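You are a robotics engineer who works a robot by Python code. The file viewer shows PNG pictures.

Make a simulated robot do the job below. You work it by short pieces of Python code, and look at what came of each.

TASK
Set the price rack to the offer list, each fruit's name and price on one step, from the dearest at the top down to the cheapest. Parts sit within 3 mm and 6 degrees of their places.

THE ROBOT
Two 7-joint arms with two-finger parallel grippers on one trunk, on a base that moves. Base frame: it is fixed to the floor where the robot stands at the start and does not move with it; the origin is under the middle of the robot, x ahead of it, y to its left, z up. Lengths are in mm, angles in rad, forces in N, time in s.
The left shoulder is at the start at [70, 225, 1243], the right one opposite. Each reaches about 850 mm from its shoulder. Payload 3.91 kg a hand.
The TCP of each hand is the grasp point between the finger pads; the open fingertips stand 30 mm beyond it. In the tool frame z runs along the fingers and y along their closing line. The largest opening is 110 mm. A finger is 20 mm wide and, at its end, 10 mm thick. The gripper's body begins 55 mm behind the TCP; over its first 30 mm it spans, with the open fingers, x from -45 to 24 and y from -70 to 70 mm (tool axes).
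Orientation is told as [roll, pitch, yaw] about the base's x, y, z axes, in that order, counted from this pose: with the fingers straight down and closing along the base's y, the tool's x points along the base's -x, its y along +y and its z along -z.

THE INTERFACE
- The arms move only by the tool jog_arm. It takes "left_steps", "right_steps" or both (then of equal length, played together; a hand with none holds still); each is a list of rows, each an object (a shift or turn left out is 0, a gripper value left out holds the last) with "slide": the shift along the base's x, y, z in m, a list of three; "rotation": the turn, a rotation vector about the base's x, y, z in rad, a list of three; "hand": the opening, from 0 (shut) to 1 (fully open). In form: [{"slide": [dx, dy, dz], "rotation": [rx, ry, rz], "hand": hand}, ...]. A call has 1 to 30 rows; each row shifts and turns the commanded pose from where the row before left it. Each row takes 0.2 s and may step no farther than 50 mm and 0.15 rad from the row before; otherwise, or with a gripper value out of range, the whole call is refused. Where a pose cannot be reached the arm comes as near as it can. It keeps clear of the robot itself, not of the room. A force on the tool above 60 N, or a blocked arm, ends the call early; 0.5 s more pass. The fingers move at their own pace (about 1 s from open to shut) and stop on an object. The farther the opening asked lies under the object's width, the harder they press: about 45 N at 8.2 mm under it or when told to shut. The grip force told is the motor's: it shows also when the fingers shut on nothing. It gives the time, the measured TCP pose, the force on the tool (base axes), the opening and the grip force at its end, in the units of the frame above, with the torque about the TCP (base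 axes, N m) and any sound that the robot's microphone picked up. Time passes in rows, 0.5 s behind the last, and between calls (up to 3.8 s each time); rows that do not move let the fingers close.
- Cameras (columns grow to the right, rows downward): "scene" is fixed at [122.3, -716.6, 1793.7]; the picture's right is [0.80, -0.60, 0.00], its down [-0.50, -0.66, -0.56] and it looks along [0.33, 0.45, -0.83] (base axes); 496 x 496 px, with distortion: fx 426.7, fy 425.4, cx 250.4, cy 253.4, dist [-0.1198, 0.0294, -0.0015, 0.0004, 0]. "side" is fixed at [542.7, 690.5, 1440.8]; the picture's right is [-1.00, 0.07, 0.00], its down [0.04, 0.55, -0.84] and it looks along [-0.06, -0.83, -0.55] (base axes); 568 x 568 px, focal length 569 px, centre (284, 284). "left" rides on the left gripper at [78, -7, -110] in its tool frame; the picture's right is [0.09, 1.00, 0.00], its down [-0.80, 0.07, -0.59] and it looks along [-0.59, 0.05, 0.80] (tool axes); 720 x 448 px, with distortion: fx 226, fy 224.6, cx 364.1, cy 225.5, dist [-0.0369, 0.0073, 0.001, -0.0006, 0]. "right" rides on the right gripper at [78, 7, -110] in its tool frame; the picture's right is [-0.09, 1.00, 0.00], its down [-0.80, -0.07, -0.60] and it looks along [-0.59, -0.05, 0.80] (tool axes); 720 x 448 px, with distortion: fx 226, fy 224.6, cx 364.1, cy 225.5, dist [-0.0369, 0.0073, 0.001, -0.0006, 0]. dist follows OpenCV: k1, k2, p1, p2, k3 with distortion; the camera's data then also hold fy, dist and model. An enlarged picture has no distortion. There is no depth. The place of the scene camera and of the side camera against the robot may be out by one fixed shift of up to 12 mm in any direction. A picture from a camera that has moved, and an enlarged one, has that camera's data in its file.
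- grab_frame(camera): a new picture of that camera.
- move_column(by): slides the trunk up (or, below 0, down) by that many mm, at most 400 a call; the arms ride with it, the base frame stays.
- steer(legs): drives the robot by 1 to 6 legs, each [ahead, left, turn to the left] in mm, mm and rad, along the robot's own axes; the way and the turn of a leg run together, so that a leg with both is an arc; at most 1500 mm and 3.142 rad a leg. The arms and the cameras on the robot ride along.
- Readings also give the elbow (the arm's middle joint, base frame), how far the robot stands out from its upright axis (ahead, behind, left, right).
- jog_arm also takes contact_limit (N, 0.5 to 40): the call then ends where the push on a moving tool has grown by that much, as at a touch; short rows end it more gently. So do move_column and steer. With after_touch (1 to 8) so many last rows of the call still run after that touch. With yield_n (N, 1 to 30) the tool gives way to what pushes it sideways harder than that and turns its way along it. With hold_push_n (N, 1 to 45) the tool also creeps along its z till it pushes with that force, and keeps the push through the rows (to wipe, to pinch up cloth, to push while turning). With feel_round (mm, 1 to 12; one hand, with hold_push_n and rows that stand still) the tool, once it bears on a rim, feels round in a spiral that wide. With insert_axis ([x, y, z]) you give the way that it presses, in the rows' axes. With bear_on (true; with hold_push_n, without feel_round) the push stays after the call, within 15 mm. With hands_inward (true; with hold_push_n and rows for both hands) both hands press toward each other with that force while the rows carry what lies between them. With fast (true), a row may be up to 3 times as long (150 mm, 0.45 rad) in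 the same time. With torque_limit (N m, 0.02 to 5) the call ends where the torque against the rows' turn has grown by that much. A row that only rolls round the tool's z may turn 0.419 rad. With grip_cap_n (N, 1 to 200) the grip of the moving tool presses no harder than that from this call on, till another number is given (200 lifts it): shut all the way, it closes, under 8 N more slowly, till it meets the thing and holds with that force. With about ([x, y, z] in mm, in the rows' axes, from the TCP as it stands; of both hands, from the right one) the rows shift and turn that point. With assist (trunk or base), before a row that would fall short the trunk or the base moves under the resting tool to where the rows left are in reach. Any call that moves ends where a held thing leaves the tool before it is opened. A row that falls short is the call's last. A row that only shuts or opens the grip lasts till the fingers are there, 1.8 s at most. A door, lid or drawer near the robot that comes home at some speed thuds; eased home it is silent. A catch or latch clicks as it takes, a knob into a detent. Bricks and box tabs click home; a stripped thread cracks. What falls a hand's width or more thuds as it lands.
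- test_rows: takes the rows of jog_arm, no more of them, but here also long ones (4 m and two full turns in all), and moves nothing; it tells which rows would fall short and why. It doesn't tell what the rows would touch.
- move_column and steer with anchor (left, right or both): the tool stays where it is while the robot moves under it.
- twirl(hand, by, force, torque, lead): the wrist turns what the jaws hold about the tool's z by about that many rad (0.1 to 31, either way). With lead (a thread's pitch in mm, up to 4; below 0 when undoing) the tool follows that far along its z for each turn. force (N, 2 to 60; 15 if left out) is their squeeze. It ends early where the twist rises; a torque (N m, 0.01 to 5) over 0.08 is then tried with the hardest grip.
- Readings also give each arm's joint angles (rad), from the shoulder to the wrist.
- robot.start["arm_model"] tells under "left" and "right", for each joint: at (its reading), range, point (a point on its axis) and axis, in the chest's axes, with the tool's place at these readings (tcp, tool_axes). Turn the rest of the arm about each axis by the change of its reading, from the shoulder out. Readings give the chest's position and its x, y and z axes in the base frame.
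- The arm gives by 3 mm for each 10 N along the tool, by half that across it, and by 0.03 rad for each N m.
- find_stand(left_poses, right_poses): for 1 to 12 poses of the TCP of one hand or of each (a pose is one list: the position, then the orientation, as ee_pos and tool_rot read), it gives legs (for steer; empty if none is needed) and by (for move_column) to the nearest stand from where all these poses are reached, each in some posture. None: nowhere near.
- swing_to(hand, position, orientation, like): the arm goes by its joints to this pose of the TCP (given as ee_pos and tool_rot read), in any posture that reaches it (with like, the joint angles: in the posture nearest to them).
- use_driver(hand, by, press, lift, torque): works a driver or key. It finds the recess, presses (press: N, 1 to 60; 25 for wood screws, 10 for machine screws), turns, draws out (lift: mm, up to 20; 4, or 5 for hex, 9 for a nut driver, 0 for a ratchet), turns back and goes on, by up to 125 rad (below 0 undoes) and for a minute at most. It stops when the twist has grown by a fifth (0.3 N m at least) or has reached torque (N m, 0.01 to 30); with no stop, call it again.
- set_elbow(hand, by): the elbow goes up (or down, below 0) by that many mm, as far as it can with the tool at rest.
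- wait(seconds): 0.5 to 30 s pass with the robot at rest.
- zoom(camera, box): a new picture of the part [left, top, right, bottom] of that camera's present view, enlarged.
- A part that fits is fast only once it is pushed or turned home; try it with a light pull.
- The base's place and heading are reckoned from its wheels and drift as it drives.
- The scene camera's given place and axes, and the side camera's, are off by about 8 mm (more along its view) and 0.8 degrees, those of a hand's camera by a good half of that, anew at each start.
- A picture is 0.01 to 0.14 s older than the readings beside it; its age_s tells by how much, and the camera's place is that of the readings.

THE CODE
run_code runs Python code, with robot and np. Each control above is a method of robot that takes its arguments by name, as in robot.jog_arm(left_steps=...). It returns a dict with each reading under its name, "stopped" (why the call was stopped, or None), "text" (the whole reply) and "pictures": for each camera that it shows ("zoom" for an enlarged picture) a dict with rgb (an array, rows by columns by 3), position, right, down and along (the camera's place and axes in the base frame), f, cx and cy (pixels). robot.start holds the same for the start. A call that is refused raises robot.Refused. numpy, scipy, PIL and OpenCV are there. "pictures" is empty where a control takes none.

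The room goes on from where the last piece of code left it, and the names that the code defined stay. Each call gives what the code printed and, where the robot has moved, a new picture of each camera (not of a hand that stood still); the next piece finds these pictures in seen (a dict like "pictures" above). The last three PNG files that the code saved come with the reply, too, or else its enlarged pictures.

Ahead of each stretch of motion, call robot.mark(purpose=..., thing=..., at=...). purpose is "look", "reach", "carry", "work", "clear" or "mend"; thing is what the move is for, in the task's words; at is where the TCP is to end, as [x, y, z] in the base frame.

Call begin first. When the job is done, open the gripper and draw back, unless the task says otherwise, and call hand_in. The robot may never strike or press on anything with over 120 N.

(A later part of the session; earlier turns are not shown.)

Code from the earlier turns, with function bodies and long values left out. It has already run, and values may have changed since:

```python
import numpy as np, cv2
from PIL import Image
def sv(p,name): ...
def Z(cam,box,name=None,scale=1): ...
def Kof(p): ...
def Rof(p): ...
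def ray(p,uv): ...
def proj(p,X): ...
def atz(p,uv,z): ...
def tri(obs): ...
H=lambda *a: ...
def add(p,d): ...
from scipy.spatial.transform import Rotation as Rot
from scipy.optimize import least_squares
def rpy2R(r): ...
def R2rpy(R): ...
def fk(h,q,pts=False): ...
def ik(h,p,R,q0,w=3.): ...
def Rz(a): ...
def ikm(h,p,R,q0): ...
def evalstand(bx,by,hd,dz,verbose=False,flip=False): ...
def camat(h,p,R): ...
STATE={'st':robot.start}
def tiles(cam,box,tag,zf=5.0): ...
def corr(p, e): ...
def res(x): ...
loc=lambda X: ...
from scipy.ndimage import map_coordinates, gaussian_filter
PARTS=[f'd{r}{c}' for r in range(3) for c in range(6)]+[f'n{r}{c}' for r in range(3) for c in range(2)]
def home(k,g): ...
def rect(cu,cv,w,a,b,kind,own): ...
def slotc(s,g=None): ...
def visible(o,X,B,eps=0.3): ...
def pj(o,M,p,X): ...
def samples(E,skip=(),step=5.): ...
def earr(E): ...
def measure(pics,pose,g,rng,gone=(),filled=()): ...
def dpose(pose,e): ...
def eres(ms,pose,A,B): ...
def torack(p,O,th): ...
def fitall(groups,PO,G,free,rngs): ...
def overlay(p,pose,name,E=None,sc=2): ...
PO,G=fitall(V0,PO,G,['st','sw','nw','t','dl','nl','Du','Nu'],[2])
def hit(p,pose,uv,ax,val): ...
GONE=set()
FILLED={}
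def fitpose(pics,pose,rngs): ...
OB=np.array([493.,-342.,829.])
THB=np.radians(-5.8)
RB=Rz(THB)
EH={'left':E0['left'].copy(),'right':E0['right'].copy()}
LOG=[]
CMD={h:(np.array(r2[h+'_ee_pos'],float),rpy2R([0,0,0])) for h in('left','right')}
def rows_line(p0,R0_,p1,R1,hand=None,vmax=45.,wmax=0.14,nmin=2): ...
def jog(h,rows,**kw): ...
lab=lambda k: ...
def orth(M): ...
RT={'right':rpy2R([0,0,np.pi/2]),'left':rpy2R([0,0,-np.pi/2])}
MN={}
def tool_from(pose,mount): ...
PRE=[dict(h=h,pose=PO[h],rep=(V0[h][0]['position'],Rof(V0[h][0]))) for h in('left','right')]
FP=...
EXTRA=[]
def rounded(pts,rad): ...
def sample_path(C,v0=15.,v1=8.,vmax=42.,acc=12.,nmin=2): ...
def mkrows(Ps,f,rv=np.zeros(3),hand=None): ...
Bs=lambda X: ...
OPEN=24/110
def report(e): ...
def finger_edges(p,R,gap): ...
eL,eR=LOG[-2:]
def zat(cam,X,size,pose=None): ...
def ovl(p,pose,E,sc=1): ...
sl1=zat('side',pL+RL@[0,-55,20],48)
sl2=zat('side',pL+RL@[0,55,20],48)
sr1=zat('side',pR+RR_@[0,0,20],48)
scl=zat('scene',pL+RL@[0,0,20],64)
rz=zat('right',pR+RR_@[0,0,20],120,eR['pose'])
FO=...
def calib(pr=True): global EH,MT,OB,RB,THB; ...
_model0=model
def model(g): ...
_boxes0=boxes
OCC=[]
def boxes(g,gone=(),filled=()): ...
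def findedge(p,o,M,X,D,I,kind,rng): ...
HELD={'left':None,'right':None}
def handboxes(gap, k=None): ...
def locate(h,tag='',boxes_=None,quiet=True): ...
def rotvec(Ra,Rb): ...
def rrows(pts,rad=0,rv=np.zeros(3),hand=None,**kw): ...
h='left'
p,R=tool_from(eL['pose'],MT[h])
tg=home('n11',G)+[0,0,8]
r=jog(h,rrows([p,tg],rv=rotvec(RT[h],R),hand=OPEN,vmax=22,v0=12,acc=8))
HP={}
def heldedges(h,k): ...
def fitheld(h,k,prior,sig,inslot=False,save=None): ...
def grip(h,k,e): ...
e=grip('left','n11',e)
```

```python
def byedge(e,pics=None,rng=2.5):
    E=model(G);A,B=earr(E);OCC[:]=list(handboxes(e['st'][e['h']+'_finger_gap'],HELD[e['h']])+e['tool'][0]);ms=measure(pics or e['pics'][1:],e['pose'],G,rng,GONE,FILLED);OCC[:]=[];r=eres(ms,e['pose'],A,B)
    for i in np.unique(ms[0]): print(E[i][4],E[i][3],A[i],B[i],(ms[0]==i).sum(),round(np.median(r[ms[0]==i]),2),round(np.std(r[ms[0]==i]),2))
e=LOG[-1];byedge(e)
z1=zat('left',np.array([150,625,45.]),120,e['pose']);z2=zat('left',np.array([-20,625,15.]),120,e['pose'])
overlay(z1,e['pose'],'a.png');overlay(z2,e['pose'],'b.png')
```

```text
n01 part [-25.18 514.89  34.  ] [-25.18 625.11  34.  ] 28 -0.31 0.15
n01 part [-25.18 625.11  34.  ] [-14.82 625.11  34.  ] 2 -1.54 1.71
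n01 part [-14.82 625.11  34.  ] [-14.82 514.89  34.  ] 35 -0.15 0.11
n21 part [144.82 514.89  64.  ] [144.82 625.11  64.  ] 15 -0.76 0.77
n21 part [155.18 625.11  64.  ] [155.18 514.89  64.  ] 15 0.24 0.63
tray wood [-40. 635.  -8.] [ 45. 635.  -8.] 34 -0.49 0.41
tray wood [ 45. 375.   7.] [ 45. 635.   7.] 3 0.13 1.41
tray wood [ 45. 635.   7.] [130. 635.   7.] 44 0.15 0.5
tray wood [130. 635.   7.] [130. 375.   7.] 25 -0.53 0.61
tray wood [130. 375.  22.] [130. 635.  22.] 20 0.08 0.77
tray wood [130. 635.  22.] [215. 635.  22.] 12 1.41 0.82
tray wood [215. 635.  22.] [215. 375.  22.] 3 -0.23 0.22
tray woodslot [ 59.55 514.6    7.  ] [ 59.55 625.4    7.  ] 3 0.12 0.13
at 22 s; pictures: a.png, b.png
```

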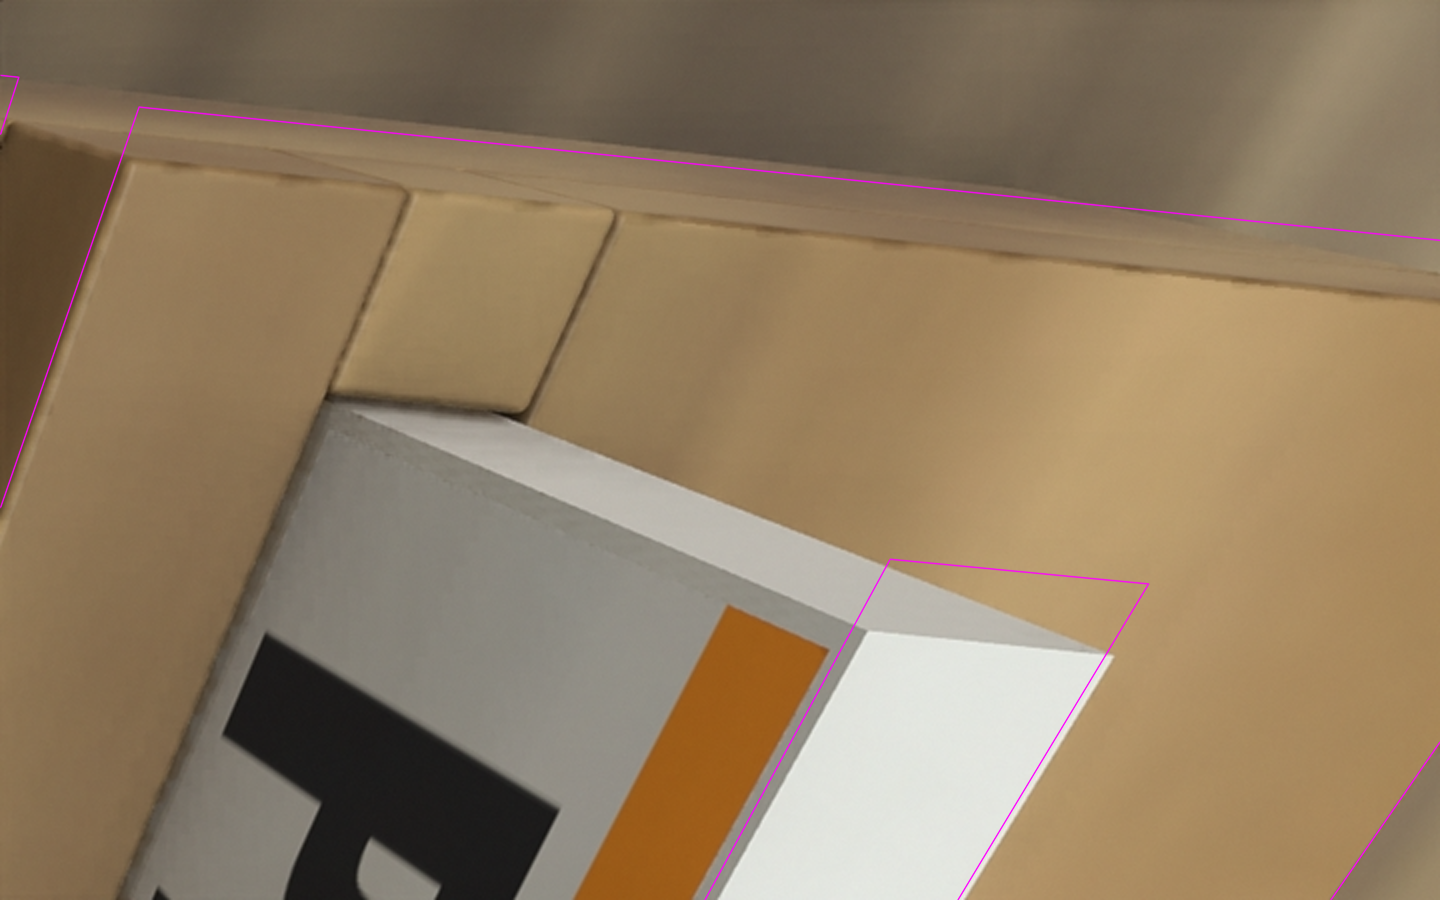

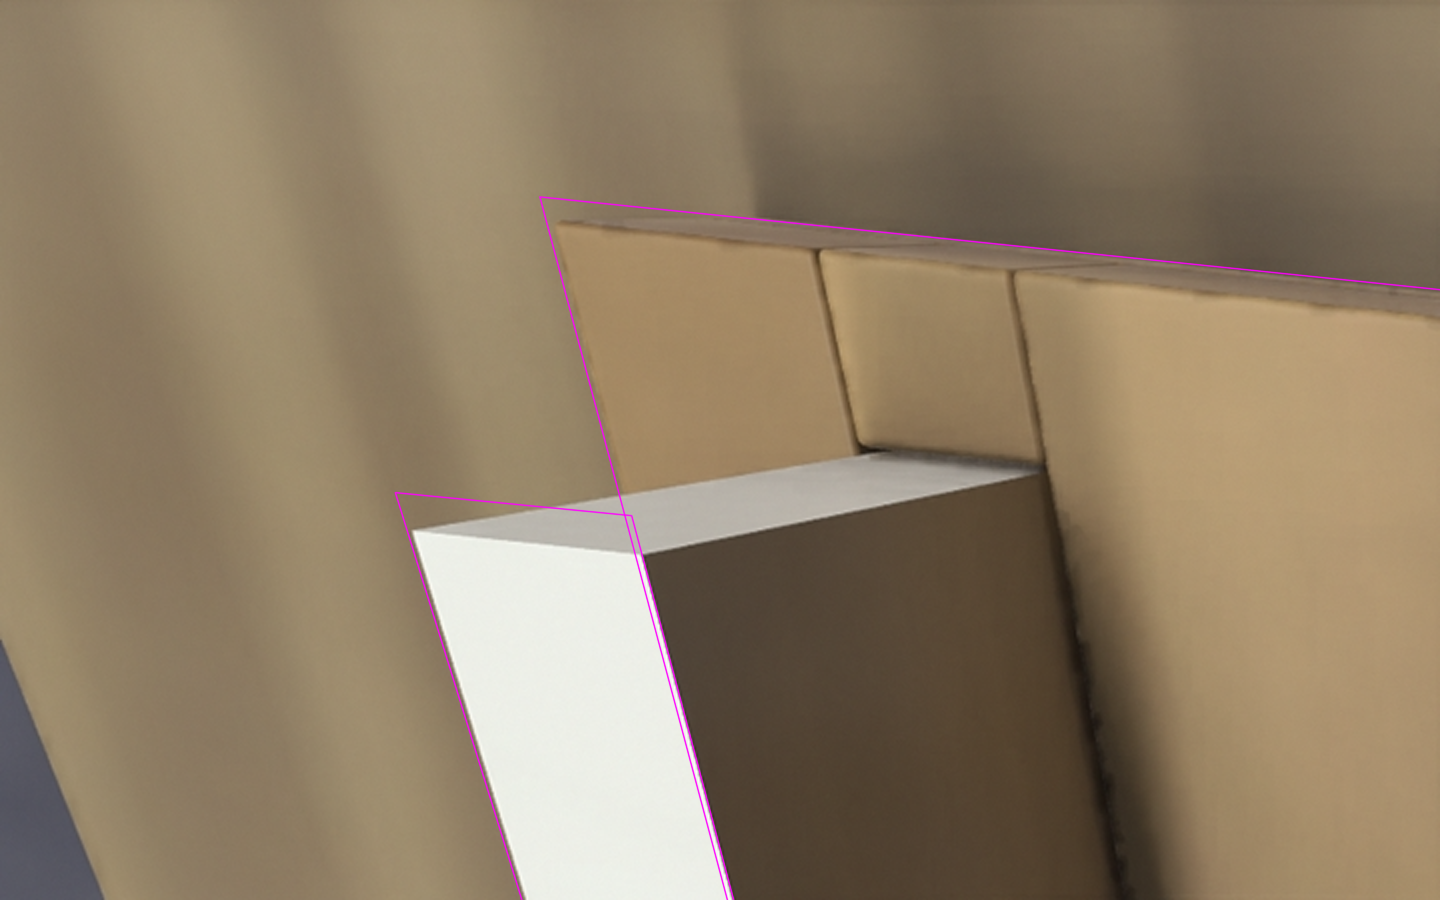

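```python
G.update(t=10.05,dl=36.,nl=110.,st=11.,sw=37.,nw=111.)
_model1=model
def model(g):
    E=[e for e in _model1(g) if not(e[3]=='wood' and abs(e[2][1])>0.5)]
    for k in PARTS:
        c=home(k,g);L=(g['dl'] if k[0]=='d' else g['nl'])/2
        for a in(-1,1):
            for b in(-1,1): E.append((c+[5*a,L*b,0],c+[5*a,L*b,-40],np.array([-a*.7,-b*.7,0]),'face',k))
    return E
def samples(E,skip=(),step=5.):
    ei=[];tt=[]
    for i,e in enumerate(E):
        if e[4] in skip: continue
        L=np.linalg.norm(e[1]-e[0]);n=max(5,int(L/(step if L<120 else 2*step)))
        mg=min(0.22,3./L);ei+=[i]*n;tt+=list(np.linspace(mg,1-mg,n))
    return np.array(ei),np.array(tt)
def prep(pose,kinds=None):
    E=model(G);A,B=earr(E);ei,tt=samples(E,set(GONE)|set(FILLED));X=A[ei]+(B-A)[ei]*tt[:,None]
    kind=np.array([e[3] for e in E])[ei];c=(X-pose[0])@pose[1].T
    v=(c[:,2]>20)&(abs(c[:,0])<1.7*c[:,2])&(abs(c[:,1])<1.1*c[:,2])
    if kinds: v&=np.isin(kind,kinds)
    v[v]=visible(pose[0],X[v],boxes(G,GONE,FILLED));ei,X,kind=ei[v],X[v],kind[v]
    D=(B-A)[ei];D/=np.linalg.norm(D,axis=1)[:,None];I=np.array([e[2] for e in E])[ei]
    return X,D,I,kind,ei
def fitp(pics,pose,S,rngs,prior,sig=(3,3,3,3,3,3)):
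    X,D,I,kind,ei=S;sig=np.array(sig,float)
    for rng in rngs:
        ms=[findedge(p,*pose,X,D,I,kind,rng) for p in pics];ii=np.concatenate([m[0] for m in ms]);mm=np.concatenate([m[1] for m in ms]);nn=np.concatenate([m[2]*p['f'] for m,p in zip(ms,pics)])
        bias=np.where(np.isin(kind[ii],['part','slot']),0.2,0);wt=np.where(np.isin(kind[ii],['wood','woodslot']),0.5,1);fs=0.35 if rng<3 else 1.
        def rr(po): c=(X[ii]-po[0])@po[1].T;return ((c[:,:2]/c[:,2:]-mm)*nn).sum(1)-bias
        def f(x):
            po=dpose(pose,x);r=rr(po)
            return np.r_[wt*np.sign(r)*fs*np.sqrt(np.log1p((r/fs)**2)),0.5*np.r_[po[0]-prior[0],1000*rotvec(po[1],prior[1])]/sig]
        s=least_squares(f,np.zeros(6));pose=dpose(pose,s.x)
    r=rr(pose);sd=np.sqrt(np.diag(np.linalg.inv(s.jac.T@s.jac)))*0.5
    return pose,(len(r),round(float(np.median(abs(r))),2),round(float((abs(r)<0.6).mean()),2),sd.round(2).tolist()),float(np.exp(-(r/0.4)**2).sum())
def locate(h,tag='',boxes_=None,check=True):
    p=Z(h,[0,0,720,448]);q=corr(p,EH[h]);pr=(RB.T@(q['position']-OB),Rof(q)@RB)
    gap=STATE['st'][h+'_finger_gap'];hb=handboxes(gap,HELD[h]);OCC[:]=list(hb+tool_from(pr,MT[h])[0])
    S=prep(pr,['part','slot','rack','face'])
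    cand=[fitp([p],(pr[0]+np.array(d),pr[1]),S,[4,2,1.2],pr) for d in([0,0,0],[0,2.5,0],[0,-2.5,0],[2.5,0,0],[-2.5,0,0])]
    pose,i1,_=max(cand,key=lambda c:c[2]);OCC[:]=list(hb+tool_from(pose,MT[h])[0])
    pics=[Z(h,list(b)) for b in (boxes_ or ([0,0,430,268],[290,0,720,268]))]+[Z(h,[215,40,515,227])]
    S=prep(pose);OCC[:]=[];pose,i2,_=fitp(pics,pose,S,[2,1.5],pr)
    e=dict(h=h,tag=tag,pose=pose,rep=(p['position'],Rof(p)),pics=[p]+pics,st={k:v for k,v in STATE['st'].items() if k!='pictures'},cmd=tuple(a.copy() for a in CMD[h]),info=i2);LOG.append(e)
    e['tool']=tool_from(pose,MT[h])
    for o in LOG[:-4]:
        for p_ in o['pics']: p_.pop('sm',None)
    report(e);print('   fit',i2,[round(c[2]) for c in cand])
    assert not check or (i2[0]>80 and i2[2]>0.7),'poor fit'
    return e
LOG.pop();h,k='left','n11'
e=locate(h,'gripped');overlay(z1,e['pose'],'a.png',sc=1);overlay(z2,e['pose'],'b.png',sc=1)
def heldedges(h,k):
    L=(36.05 if k[0]=='d' else 110.05)/2;sg=1 if h=='left' else -1;E=[]
    E+=rect(0,0,0,10.05,2*L,'part','held')
    for u,i in((-5.02,1),(5.02,-1)): E.append((np.array([u,sg*L,0.]),np.array([u,sg*L,-58.]),np.array([i,0,0.]),'face','held'))
    E.append((np.array([-5,sg*L,-58.]),np.array([5,sg*L,-58.]),np.array([0,0,1.]),'face','bottom'))
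    return E
p,R=e['tool'];Q_=R@RT[h].T;prior=np.r_[Q_.T@(home(k,G)-p),Rot.from_matrix(Q_.T).as_rotvec()*1000];print('   prior',prior)
fitheld(h,k,prior,np.array([1,.3,.15,3,10,10]),True,'c.png')
```

```text
left gripped vis [ 65.44 568.8   57.75] rot [4.53 0.91 3.59] | vis-cmd [-0.93  0.39 -0.21] [1.21 0.19 3.19] | rep-cmd [-0.08 -1.04 -0.56] [2.35 2.26 4.35]
   fit (236, 0.09, 0.87, [0.27, 0.11, 0.04, 0.79, 1.28, 0.73]) [112, 112, 84, 112, 112]
   prior [-0.43  1.16 -8.76 -4.53 -0.91 -3.59]
   held [ 0.1   1.08 -8.7  -3.18  5.6  -3.48] n [17 10 21  0 16 16  0] res 0.12 bottom [ -0.23   0.9  -66.7 ]
at 22 s; pictures: a.png, b.png, c.png
```

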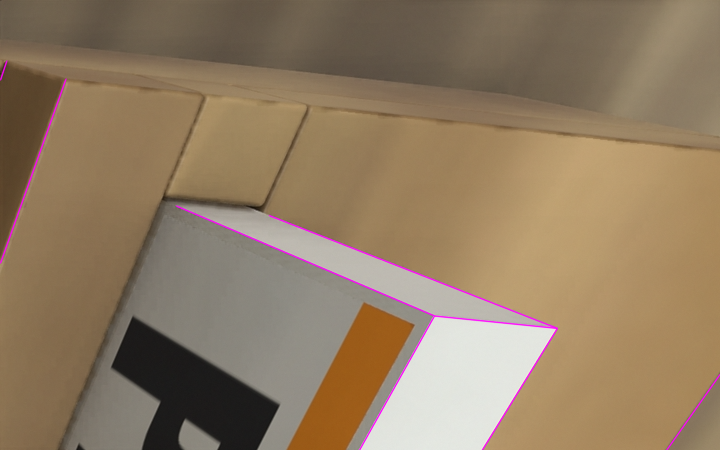

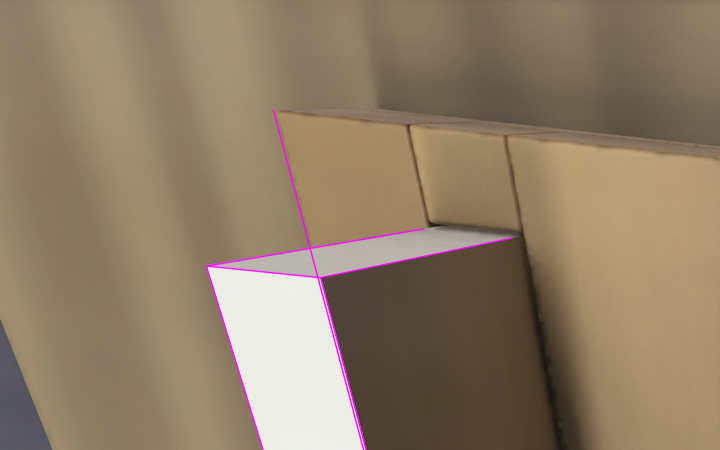

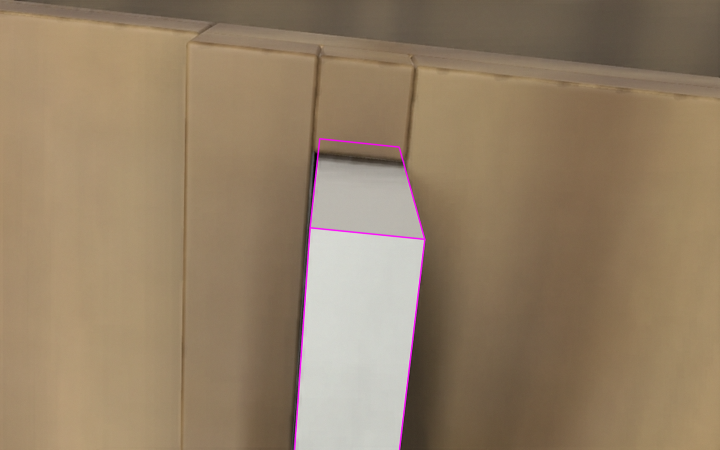

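```python
def obstacles(skip=()):
    B=boxes(G,set(GONE)|set(skip),[s for s in FILLED if s not in skip]);return B
def clearance(Ps,mov,B):
    lo=Ps[:,None,None]+mov[None,:,None,0];hi=Ps[:,None,None]+mov[None,:,None,1]
    d=np.maximum(B[None,None,:,0]-hi,lo-B[None,None,:,1])
    return (np.linalg.norm(np.maximum(d,0),axis=3)+np.minimum(d.max(3),0)).min((1,2))
def movers(h,gap,k):
    g=gap/2;sg=1 if h=='left' else -1
    B=[[[-g-10,-10,-30],[g+10,10,-5]],[[-g-16,-10,-5],[g+16,10,40]],[[-g-20,-14,38],[g+20,14,60]],[[-70,-45,55],[70,45,100]],[[-25,sg*80-30,90],[25,sg*80+30,140]]]
    if k: L=18 if k[0]=='d' else 55;B.append([[-5,-L,-67],[5,L,-8]])
    return np.array(B,float)
def arc(h,S_,E_,up0,up1,gap,k,margin=15.):
    S1=S_+[0,0,up0];E1=E_+[0,0,up1];mov=movers(h,gap,k);B=obstacles();t=np.linspace(0,1,60)[:,None];best=None
    c0,c1=clearance(np.array([S1,E1]),mov,B);assert min(c0,c1)>2,(c0,c1)
    dist=np.linalg.norm((E1-S1)[:2]);a0=max(25,0.15*dist)
    for a in np.arange(a0,330,12):
        for b in np.arange(a0,330,12):
            C=(1-t)**3*S1+3*t*(1-t)**2*(S1+[0,0,a])+3*t*t*(1-t)*(E1+[0,0,b])+t**3*E1
            L=np.linalg.norm(np.diff(C,axis=0),axis=1).sum()
            if best and L>=best[0]: break
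            need=np.minimum(margin,np.minimum(min(c0,8)-.5+0.7*np.linalg.norm((C-S1)[:,:2],axis=1),min(c1,8)-.5+0.7*np.linalg.norm((C-E1)[:,:2],axis=1)))
            if (clearance(C,mov,B)>=need).all(): best=(L,C,a,b);break
    print('   arc',round(best[0]),best[2:],'apex',best[1][:,2].max().round())
    return np.vstack([S_,best[1],E_])
def tool_for(h,s,above):
    x=HP[h];Rp=Rot.from_rotvec(x[3:]/1000).as_matrix();Q_=Rp.T
    return slotc(s)+[0,0,above+58]-Q_@x[:3],Q_@RT[h]
def offs(h,X):
    # learnt difference between seen and commanded pose near X
    D=[(tool_from(e['pose'],MT[h]),e['cmd']) for e in LOG if e['h']==h and e['tag'] in('hover','around','over')]
    Xs=np.array([t[0] for t,c in D]);Y=np.array([np.r_[t[0]-RB.T@(c[0]-OB),1000*rotvec(t[1],RB.T@c[1])] for t,c in D])
    kf=lambda a,b:4+4*np.exp(-((a[:,None]-b[None])**2).sum(2)/(2*300**2))
    return (kf(np.atleast_2d(X),Xs)@np.linalg.solve(kf(Xs,Xs)+0.25*np.eye(len(Xs)),Y))[0]
def aim(h,X,R):
    # commanded pose (rack axes) that should give the true pose X,R
    o=offs(h,X);return X-o[:3],Rot.from_rotvec(-o[3:]/1000).as_matrix()@R
def runpath(h,C,Rt,hand=None,pre=[],test=True,**kw):
    pc,Rc=RB.T@(CMD[h][0]-OB),RB.T@CMD[h][1];pa,Ra=aim(h,C[-1],Rt)
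    Ps,f=sample_path(C,**kw);d=np.linalg.norm((Ps-Ps[0])[:,:2],axis=1);g=np.clip(d/max(d[-1],1e-6),0,1) if d[-1]>20 else f
    Ps=Ps+g[:,None]*((pa-pc)-(C[-1]-C[0]));rows=pre+mkrows(Ps@RB.T,g,RB@rotvec(Ra,Rc),hand)
    if test:
        tx=robot.test_rows(**{h+'_steps':rows})['text'];assert 'every row' in tx,tx
    r=jog(h,rows);assert r['stopped'] is None
    if 'sound' in r['text']: print(r['text'])
    return r
def carry(h,k,s,e):
    p,R=e['tool'];tg,Rt=tool_for(h,s,6.)
    C=arc(h,p,tg,22,4,10,k)
    robot.mark(purpose='carry',thing=lab(k),at=Bs(tg-[0,0,22]).tolist())
    runpath(h,C,Rt,v0=7,v1=5,acc=8,vmax=42)
    return over(h,k,s)
def over(h,k,s,tag='over',inslot=False):
    e=locate(h,tag);fitheld(h,k,HP[h],np.array([1,1,.15,10,10,10]),inslot,'c.png')
    p,R=e['tool'];Q_=R@RT[h].T;Rp=Q_@Rot.from_rotvec(HP[h][3:]/1000).as_matrix();e['bottom']=p+Q_@HP[h][:3]+Rp@[0,0,-58]-slotc(s);e['prot']=Rot.from_matrix(Rp).as_rotvec()*1000
    print('   part bottom - slot',e['bottom'],'rot',e['prot']);overlay(e['pics'][3],e['pose'],'b.png',sc=1);return e
e=carry('left','n11','s4cn',e)
```

```text
arc 452 (np.float64(161.7821077497961), np.float64(53.78210774979616)) apex 275.0
left stopped None | pos [719.5, -124.3, 1083.7] cmd [ 720.7 -124.3 1082.5] rot [0.001, 0.005, -1.669] F [0.6, 0.8, -0.3] T [0.02, -0.01, 0.01] gap 9.2 25.6 q [1.939, 0.278, -2.025, 1.501, -1.248, 0.37, 1.105] chest z 1323.1
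left over vis [205.75 238.79 253.92] rot [ 3.51 -2.44  4.6 ] | vis-cmd [-1.26  0.93  0.57] [-2.66  0.62  2.96] | rep-cmd [ 0.32  0.44 -0.38] [-1.13  2.62  2.9 ]
   fit (1198, 0.15, 0.96, [0.06, 0.09, 0.08, 0.25, 0.21, 0.22]) [519, 518, 519, 519, 519]
   held [  0.06   0.98  -8.61 -10.87   2.36  -2.26] n [16 10 21  0 24 24 10] res 0.24 bottom [ -0.08   0.35 -66.61]
   part bottom - slot [-0.18 -0.62  7.31] rot [-7.36 -0.11  2.33]
at 27 s; pictures: scene, left, side, c.png, b.png
```

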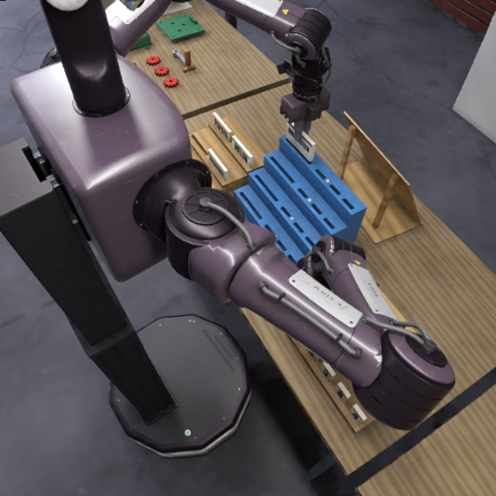

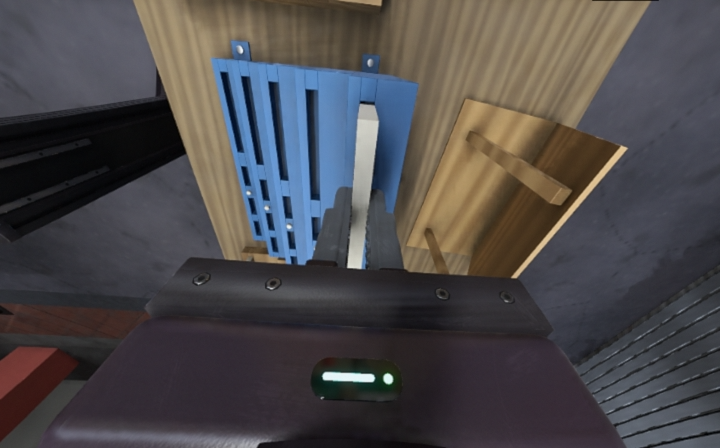

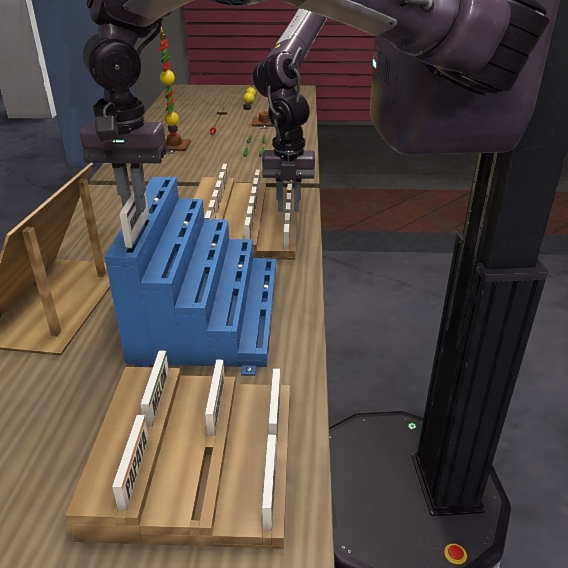

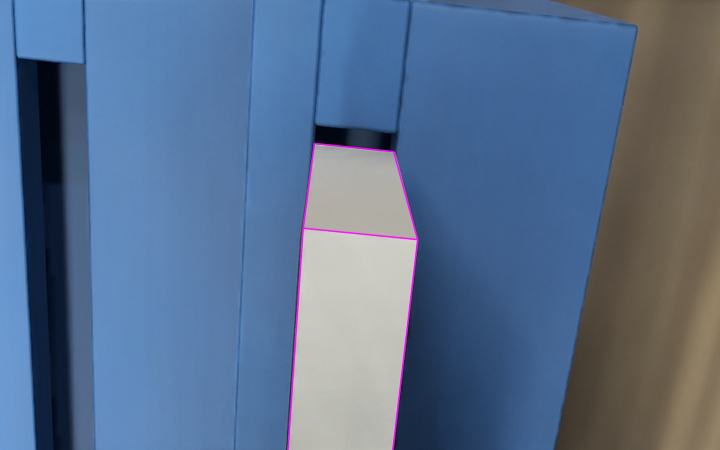

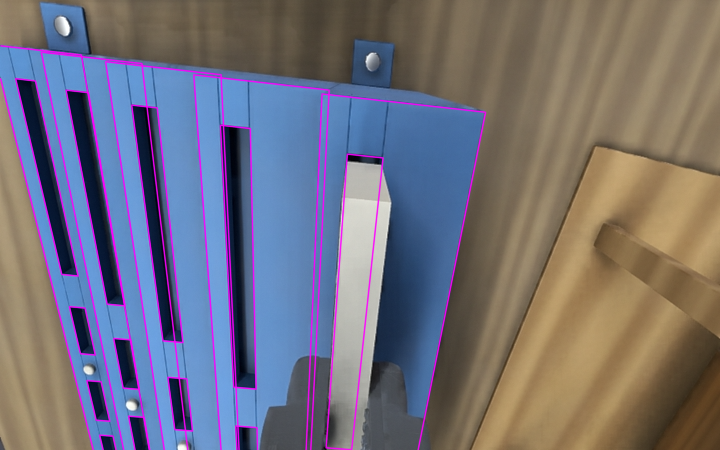

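```python
def boxedges(c,R,L):
    V=np.array([[a*5,b*L,w] for a in(-1,1) for b in(-1,1) for w in(0,-58.)]);W=V@R.T+c
    return [(W[i],W[j]) for i in range(8) for j in range(i) if (V[i]!=V[j]).sum()==1]
def crosscheck(h,k,e):
    p,R=e['tool'];Q_=R@RT[h].T;Rp=Q_@Rot.from_rotvec(HP[h][3:]/1000).as_matrix();c=p+Q_@HP[h][:3];E=boxedges(c,Rp,18 if k[0]=='d' else 55)
    overlay(zat('scene',c-[0,0,35],62),PO['scene'],'a.png',E);overlay(zat('side',c-[0,0,35],80),PO['side'],'b.png',E)
crosscheck('left','n11',e)
```

```text
at 27 s; pictures: a.png, b.png
```

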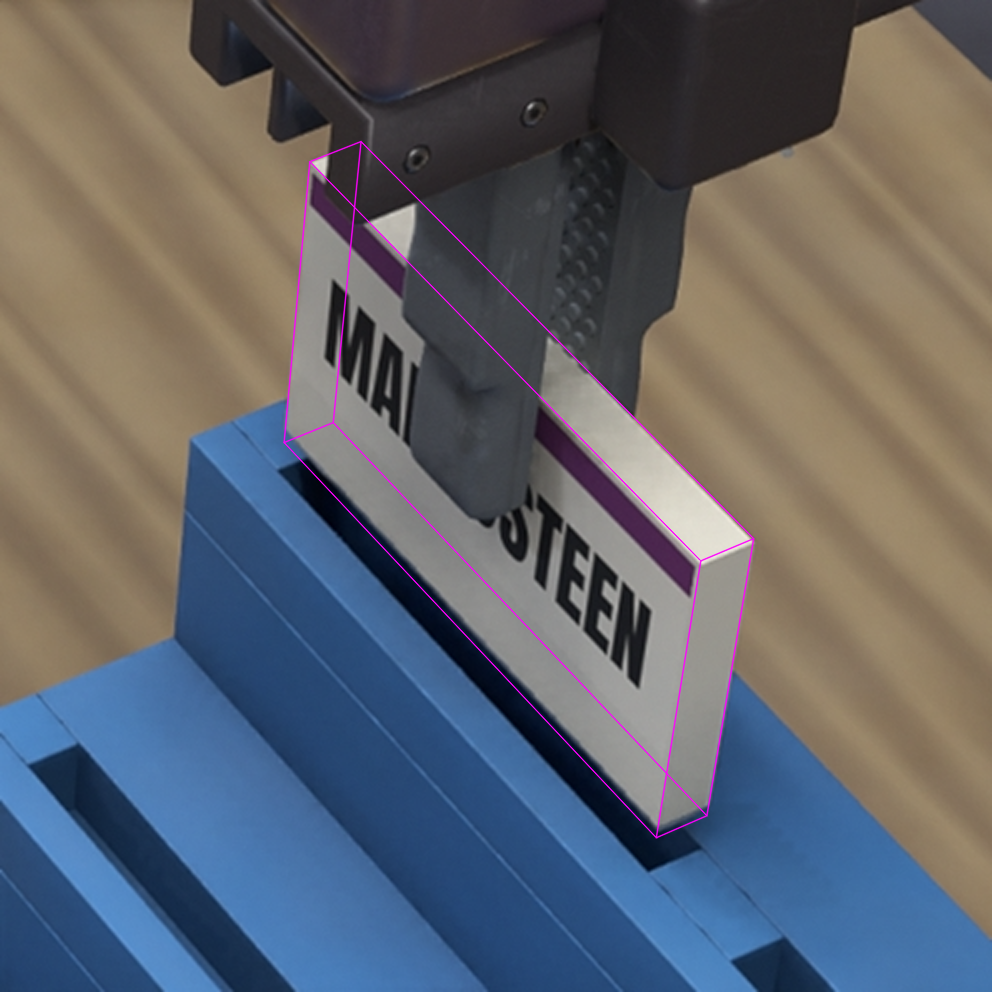

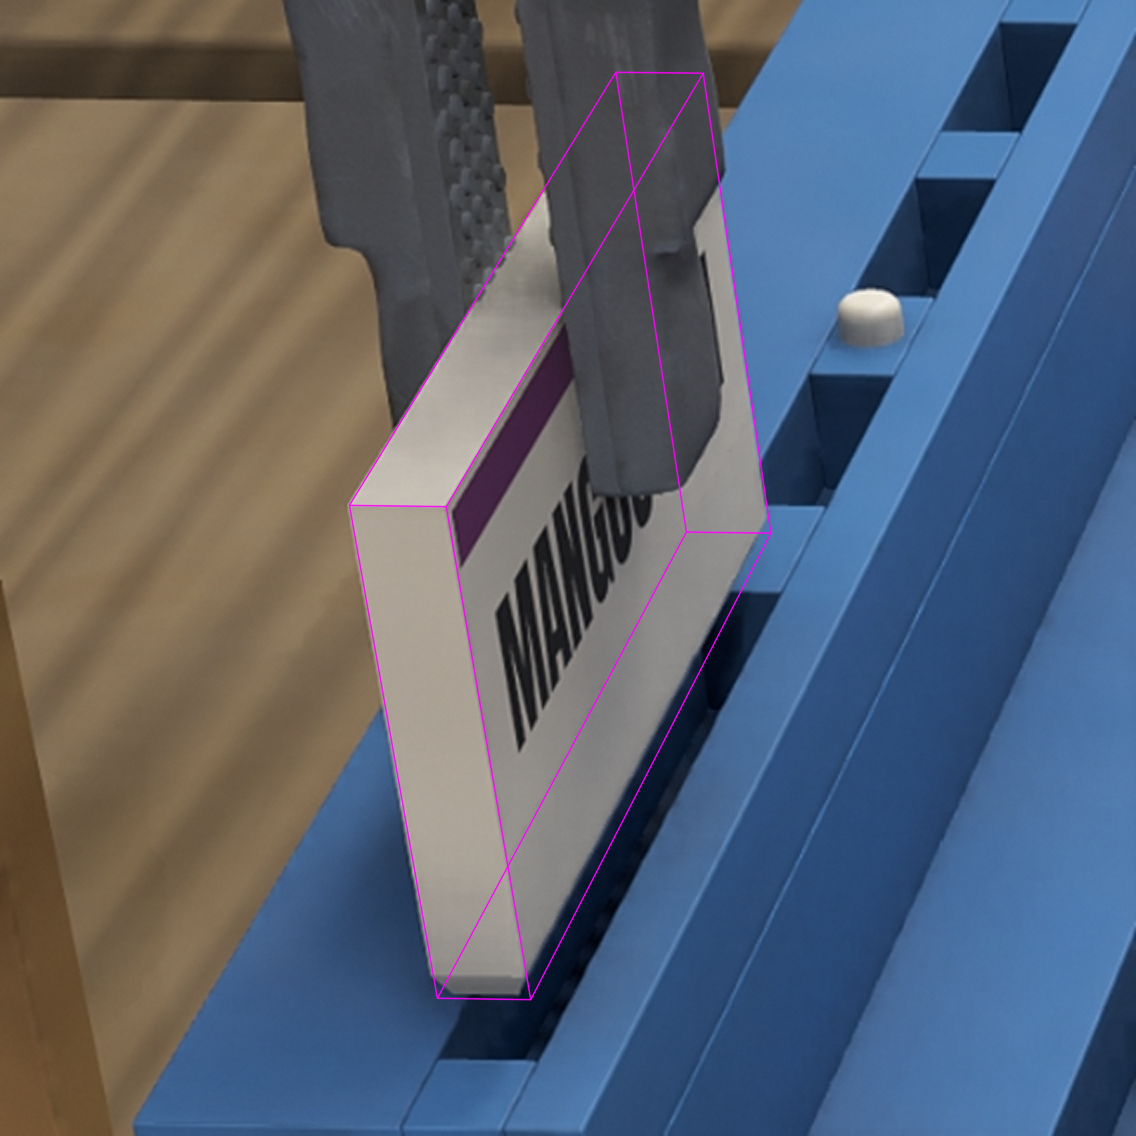

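```python
def heldedges(h,k):
    L=(36.05 if k[0]=='d' else 110.05)/2;sg=1 if h=='left' else -1;E=[]
    E+=rect(0,0,0,10.05,2*L,'part','held')
    for u,i in((-5.02,1),(5.02,-1)): E.append((np.array([u,sg*L,0.]),np.array([u,sg*L,-55.]),np.array([i,0,0.]),'face','held'))
    E.append((np.array([-5,sg*L,-55.]),np.array([5,sg*L,-55.]),np.array([0,0,1.]),'face','bottom'))
    return E
LOG.pop();e=over('left','n11','s4cn')
def insert(h,k,s,e):
    b=e['bottom'];rv=-e['prot']/1000;rv=np.where(abs(rv)>0.004,rv,0)
    assert abs(b[0])<4 and abs(b[1])<4 and 2<b[2]<11 and abs(rv).max()<0.05
    d=-b-np.cross(rv,[0,0,-66.]);dz=b[2]+16.4
    rows=[dict(slide=(RB@[d[0],d[1],-2.5]/1000).tolist(),rotation=(RB@rv).tolist())]+[dict(slide=[0,0,-(dz-4.5)/4/1000])]*4+[dict(slide=[0,0,-0.002])]
    r=jog(h,rows,contact_limit=10)
    e=over(h,k,s,'in',True);e['stopped']=r['stopped']
    if r['stopped']:
        print(r['text']);pa,Ra=aim(h,*e['tool']);CMD[h]=(Bs(pa),CMD[h][1])
    return e
e=insert('left','n11','s4cn',e)
```

```text
left over vis [205.75 238.78 253.92] rot [ 3.56 -2.43  4.59] | vis-cmd [-1.26  0.92  0.56] [-2.61  0.64  2.95] | rep-cmd [ 0.32  0.44 -0.38] [-1.13  2.62  2.9 ]
   fit (1196, 0.15, 0.96, [0.06, 0.09, 0.08, 0.26, 0.21, 0.22]) [521, 521, 521, 521, 521]
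   held [ 0.05  1.04 -8.58 -5.31  2.02 -2.05] n [15 10 21  0 24 24 10] res 0.07 bottom [ -0.06   0.73 -66.58]
   part bottom - slot [-0.16 -0.25  7.34] rot [-1.75 -0.41  2.54]
left stopped None | pos [721.3, -123.9, 1059.9] cmd [ 720.9 -124.  1058.7] rot [0.001, 0.007, -1.668] F [-0.4, -0.1, 1.1] T [0.04, 0.02, -0.07] gap 9.2 25.2 q [1.895, 0.272, -2.04, 1.489, -1.22, 0.335, 1.103] chest z 1323.2
left in vis [206.17 239.8  231.37] rot [ 3.6  -2.28  3.69] | vis-cmd [-1.    1.68  1.76] [-2.56  0.79  2.05] | rep-cmd [0.1  0.35 0.68] [-1.32  1.62  2.22]
   fit (1069, 0.15, 0.95, [0.06, 0.08, 0.07, 0.25, 0.21, 0.23]) [473, 473, 471, 472, 473]
   held [ 0.04  1.07 -8.56 -2.71  2.11 -1.61] n [15 10 21  0 17 17  0] res 0.08 bottom [ -0.08   0.91 -66.56]
   part bottom - slot [  0.24   0.94 -15.18] rot [ 0.89 -0.17  2.08]
at 28 s; pictures: scene, left, side, c.png, b.png
```

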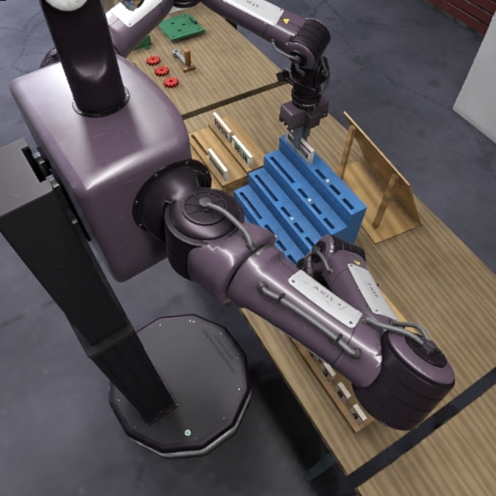

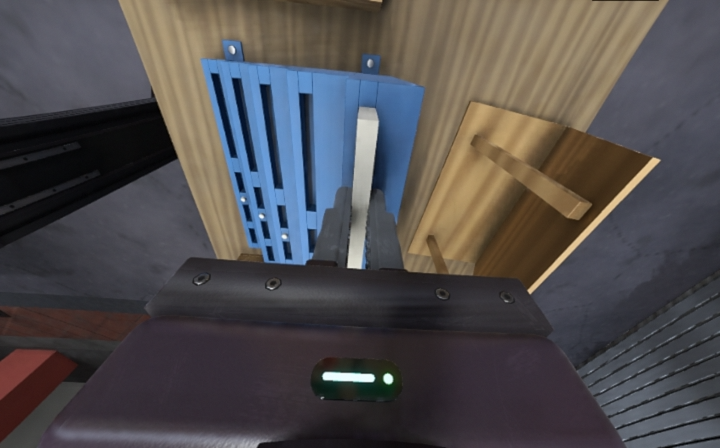

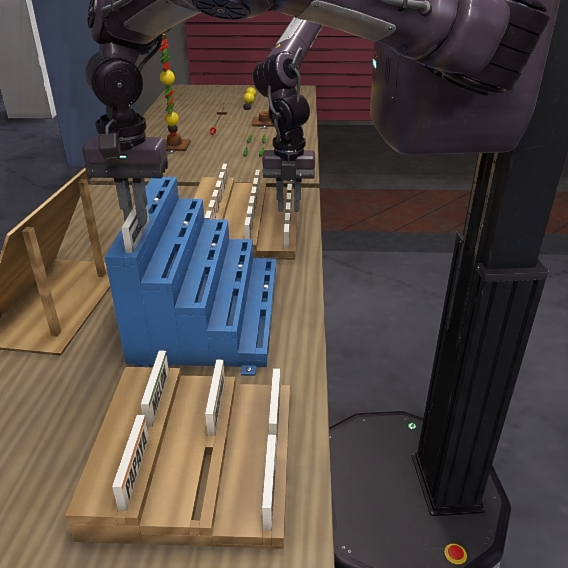

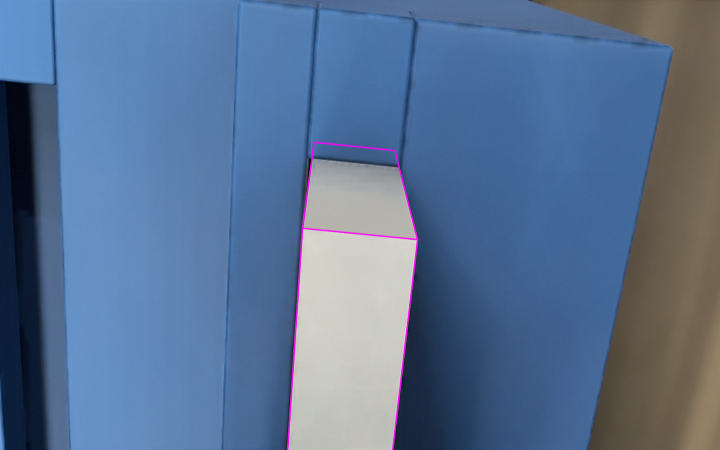

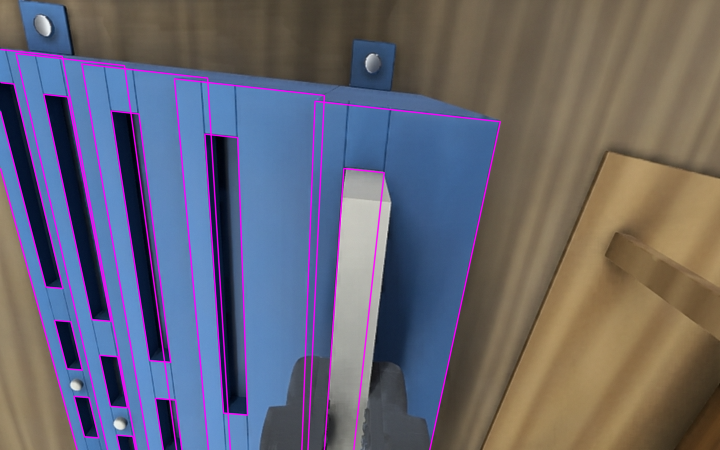

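```python
def release(h,k,s,e):
    robot.mark(purpose='clear',thing=lab(k),at=Bs(e['tool'][0]).tolist())
    r=jog(h,[dict(hand=OPEN)]);assert r[h+'_finger_gap']>20;HELD[h]=None;FILLED[s]=k
def reach(h,k,e):
    p,R=e['tool'];tg=home(k,G)+[0,0,8]
    C=arc(h,p,tg,26,26,24,None)
    robot.mark(purpose='reach',thing=lab(k),at=Bs(tg).tolist())
    runpath(h,C,RT[h],v0=12,v1=7,acc=9,vmax=44)
release('left','n11','s4cn',e);reach('left','n01',e)
eL=locate('left','around')
def seat(s,k,cams_=('scene','side'),save=None):
    c=slotc(s)+[0,0,42];E=boxedges(c,np.eye(3),18 if k[0]=='d' else 55);ims=[]
    for c_ in cams_: ims.append(cv2.resize(ovl(zat(c_,c-[0,0,20],70),PO[c_],E,2),(800,800),interpolation=cv2.INTER_AREA))
    Image.fromarray(np.hstack(ims)).save(save or 'a.png')
seat('s4cn','n11')
```

```text
left stopped None | pos [721.4, -124.9, 1058.6] cmd [ 720.9 -124.  1058.7] rot [-0.001, 0.007, -1.668] F [-1.2, -0.6, 0.4] T [0.0, 0.01, 0.02] gap 24.2 0.0 q [1.892, 0.269, -2.042, 1.485, -1.22, 0.335, 1.103] chest z 1323.1
   arc 474 (np.float64(72.0347680797579), np.float64(72.0347680797579)) apex 273.0
left stopped None | pos [531.0, 228.2, 871.6] cmd [529.9 228.5 871.9] rot [0.001, 0.004, -1.671] F [0.0, 0.5, 0.3] T [0.0, 0.01, 0.0] gap 24.2 0.0 q [1.529, 1.436, -2.189, 1.855, -0.932, -0.182, 0.26] chest z 1321.7
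left around vis [-19.01 570.54  42.48] rot [-0.72  1.69  1.93] | vis-cmd [-0.37  1.19 -0.26] [-4.1   0.32  2.13] | rep-cmd [ 1.82  0.81 -0.26] [-3.61 -1.19  1.97]
   fit (343, 0.2, 0.9, [0.14, 0.19, 0.16, 1.41, 1.02, 0.52]) [92, 92, 75, 35, 92]
at 33 s; pictures: scene, left, side, a.png
```

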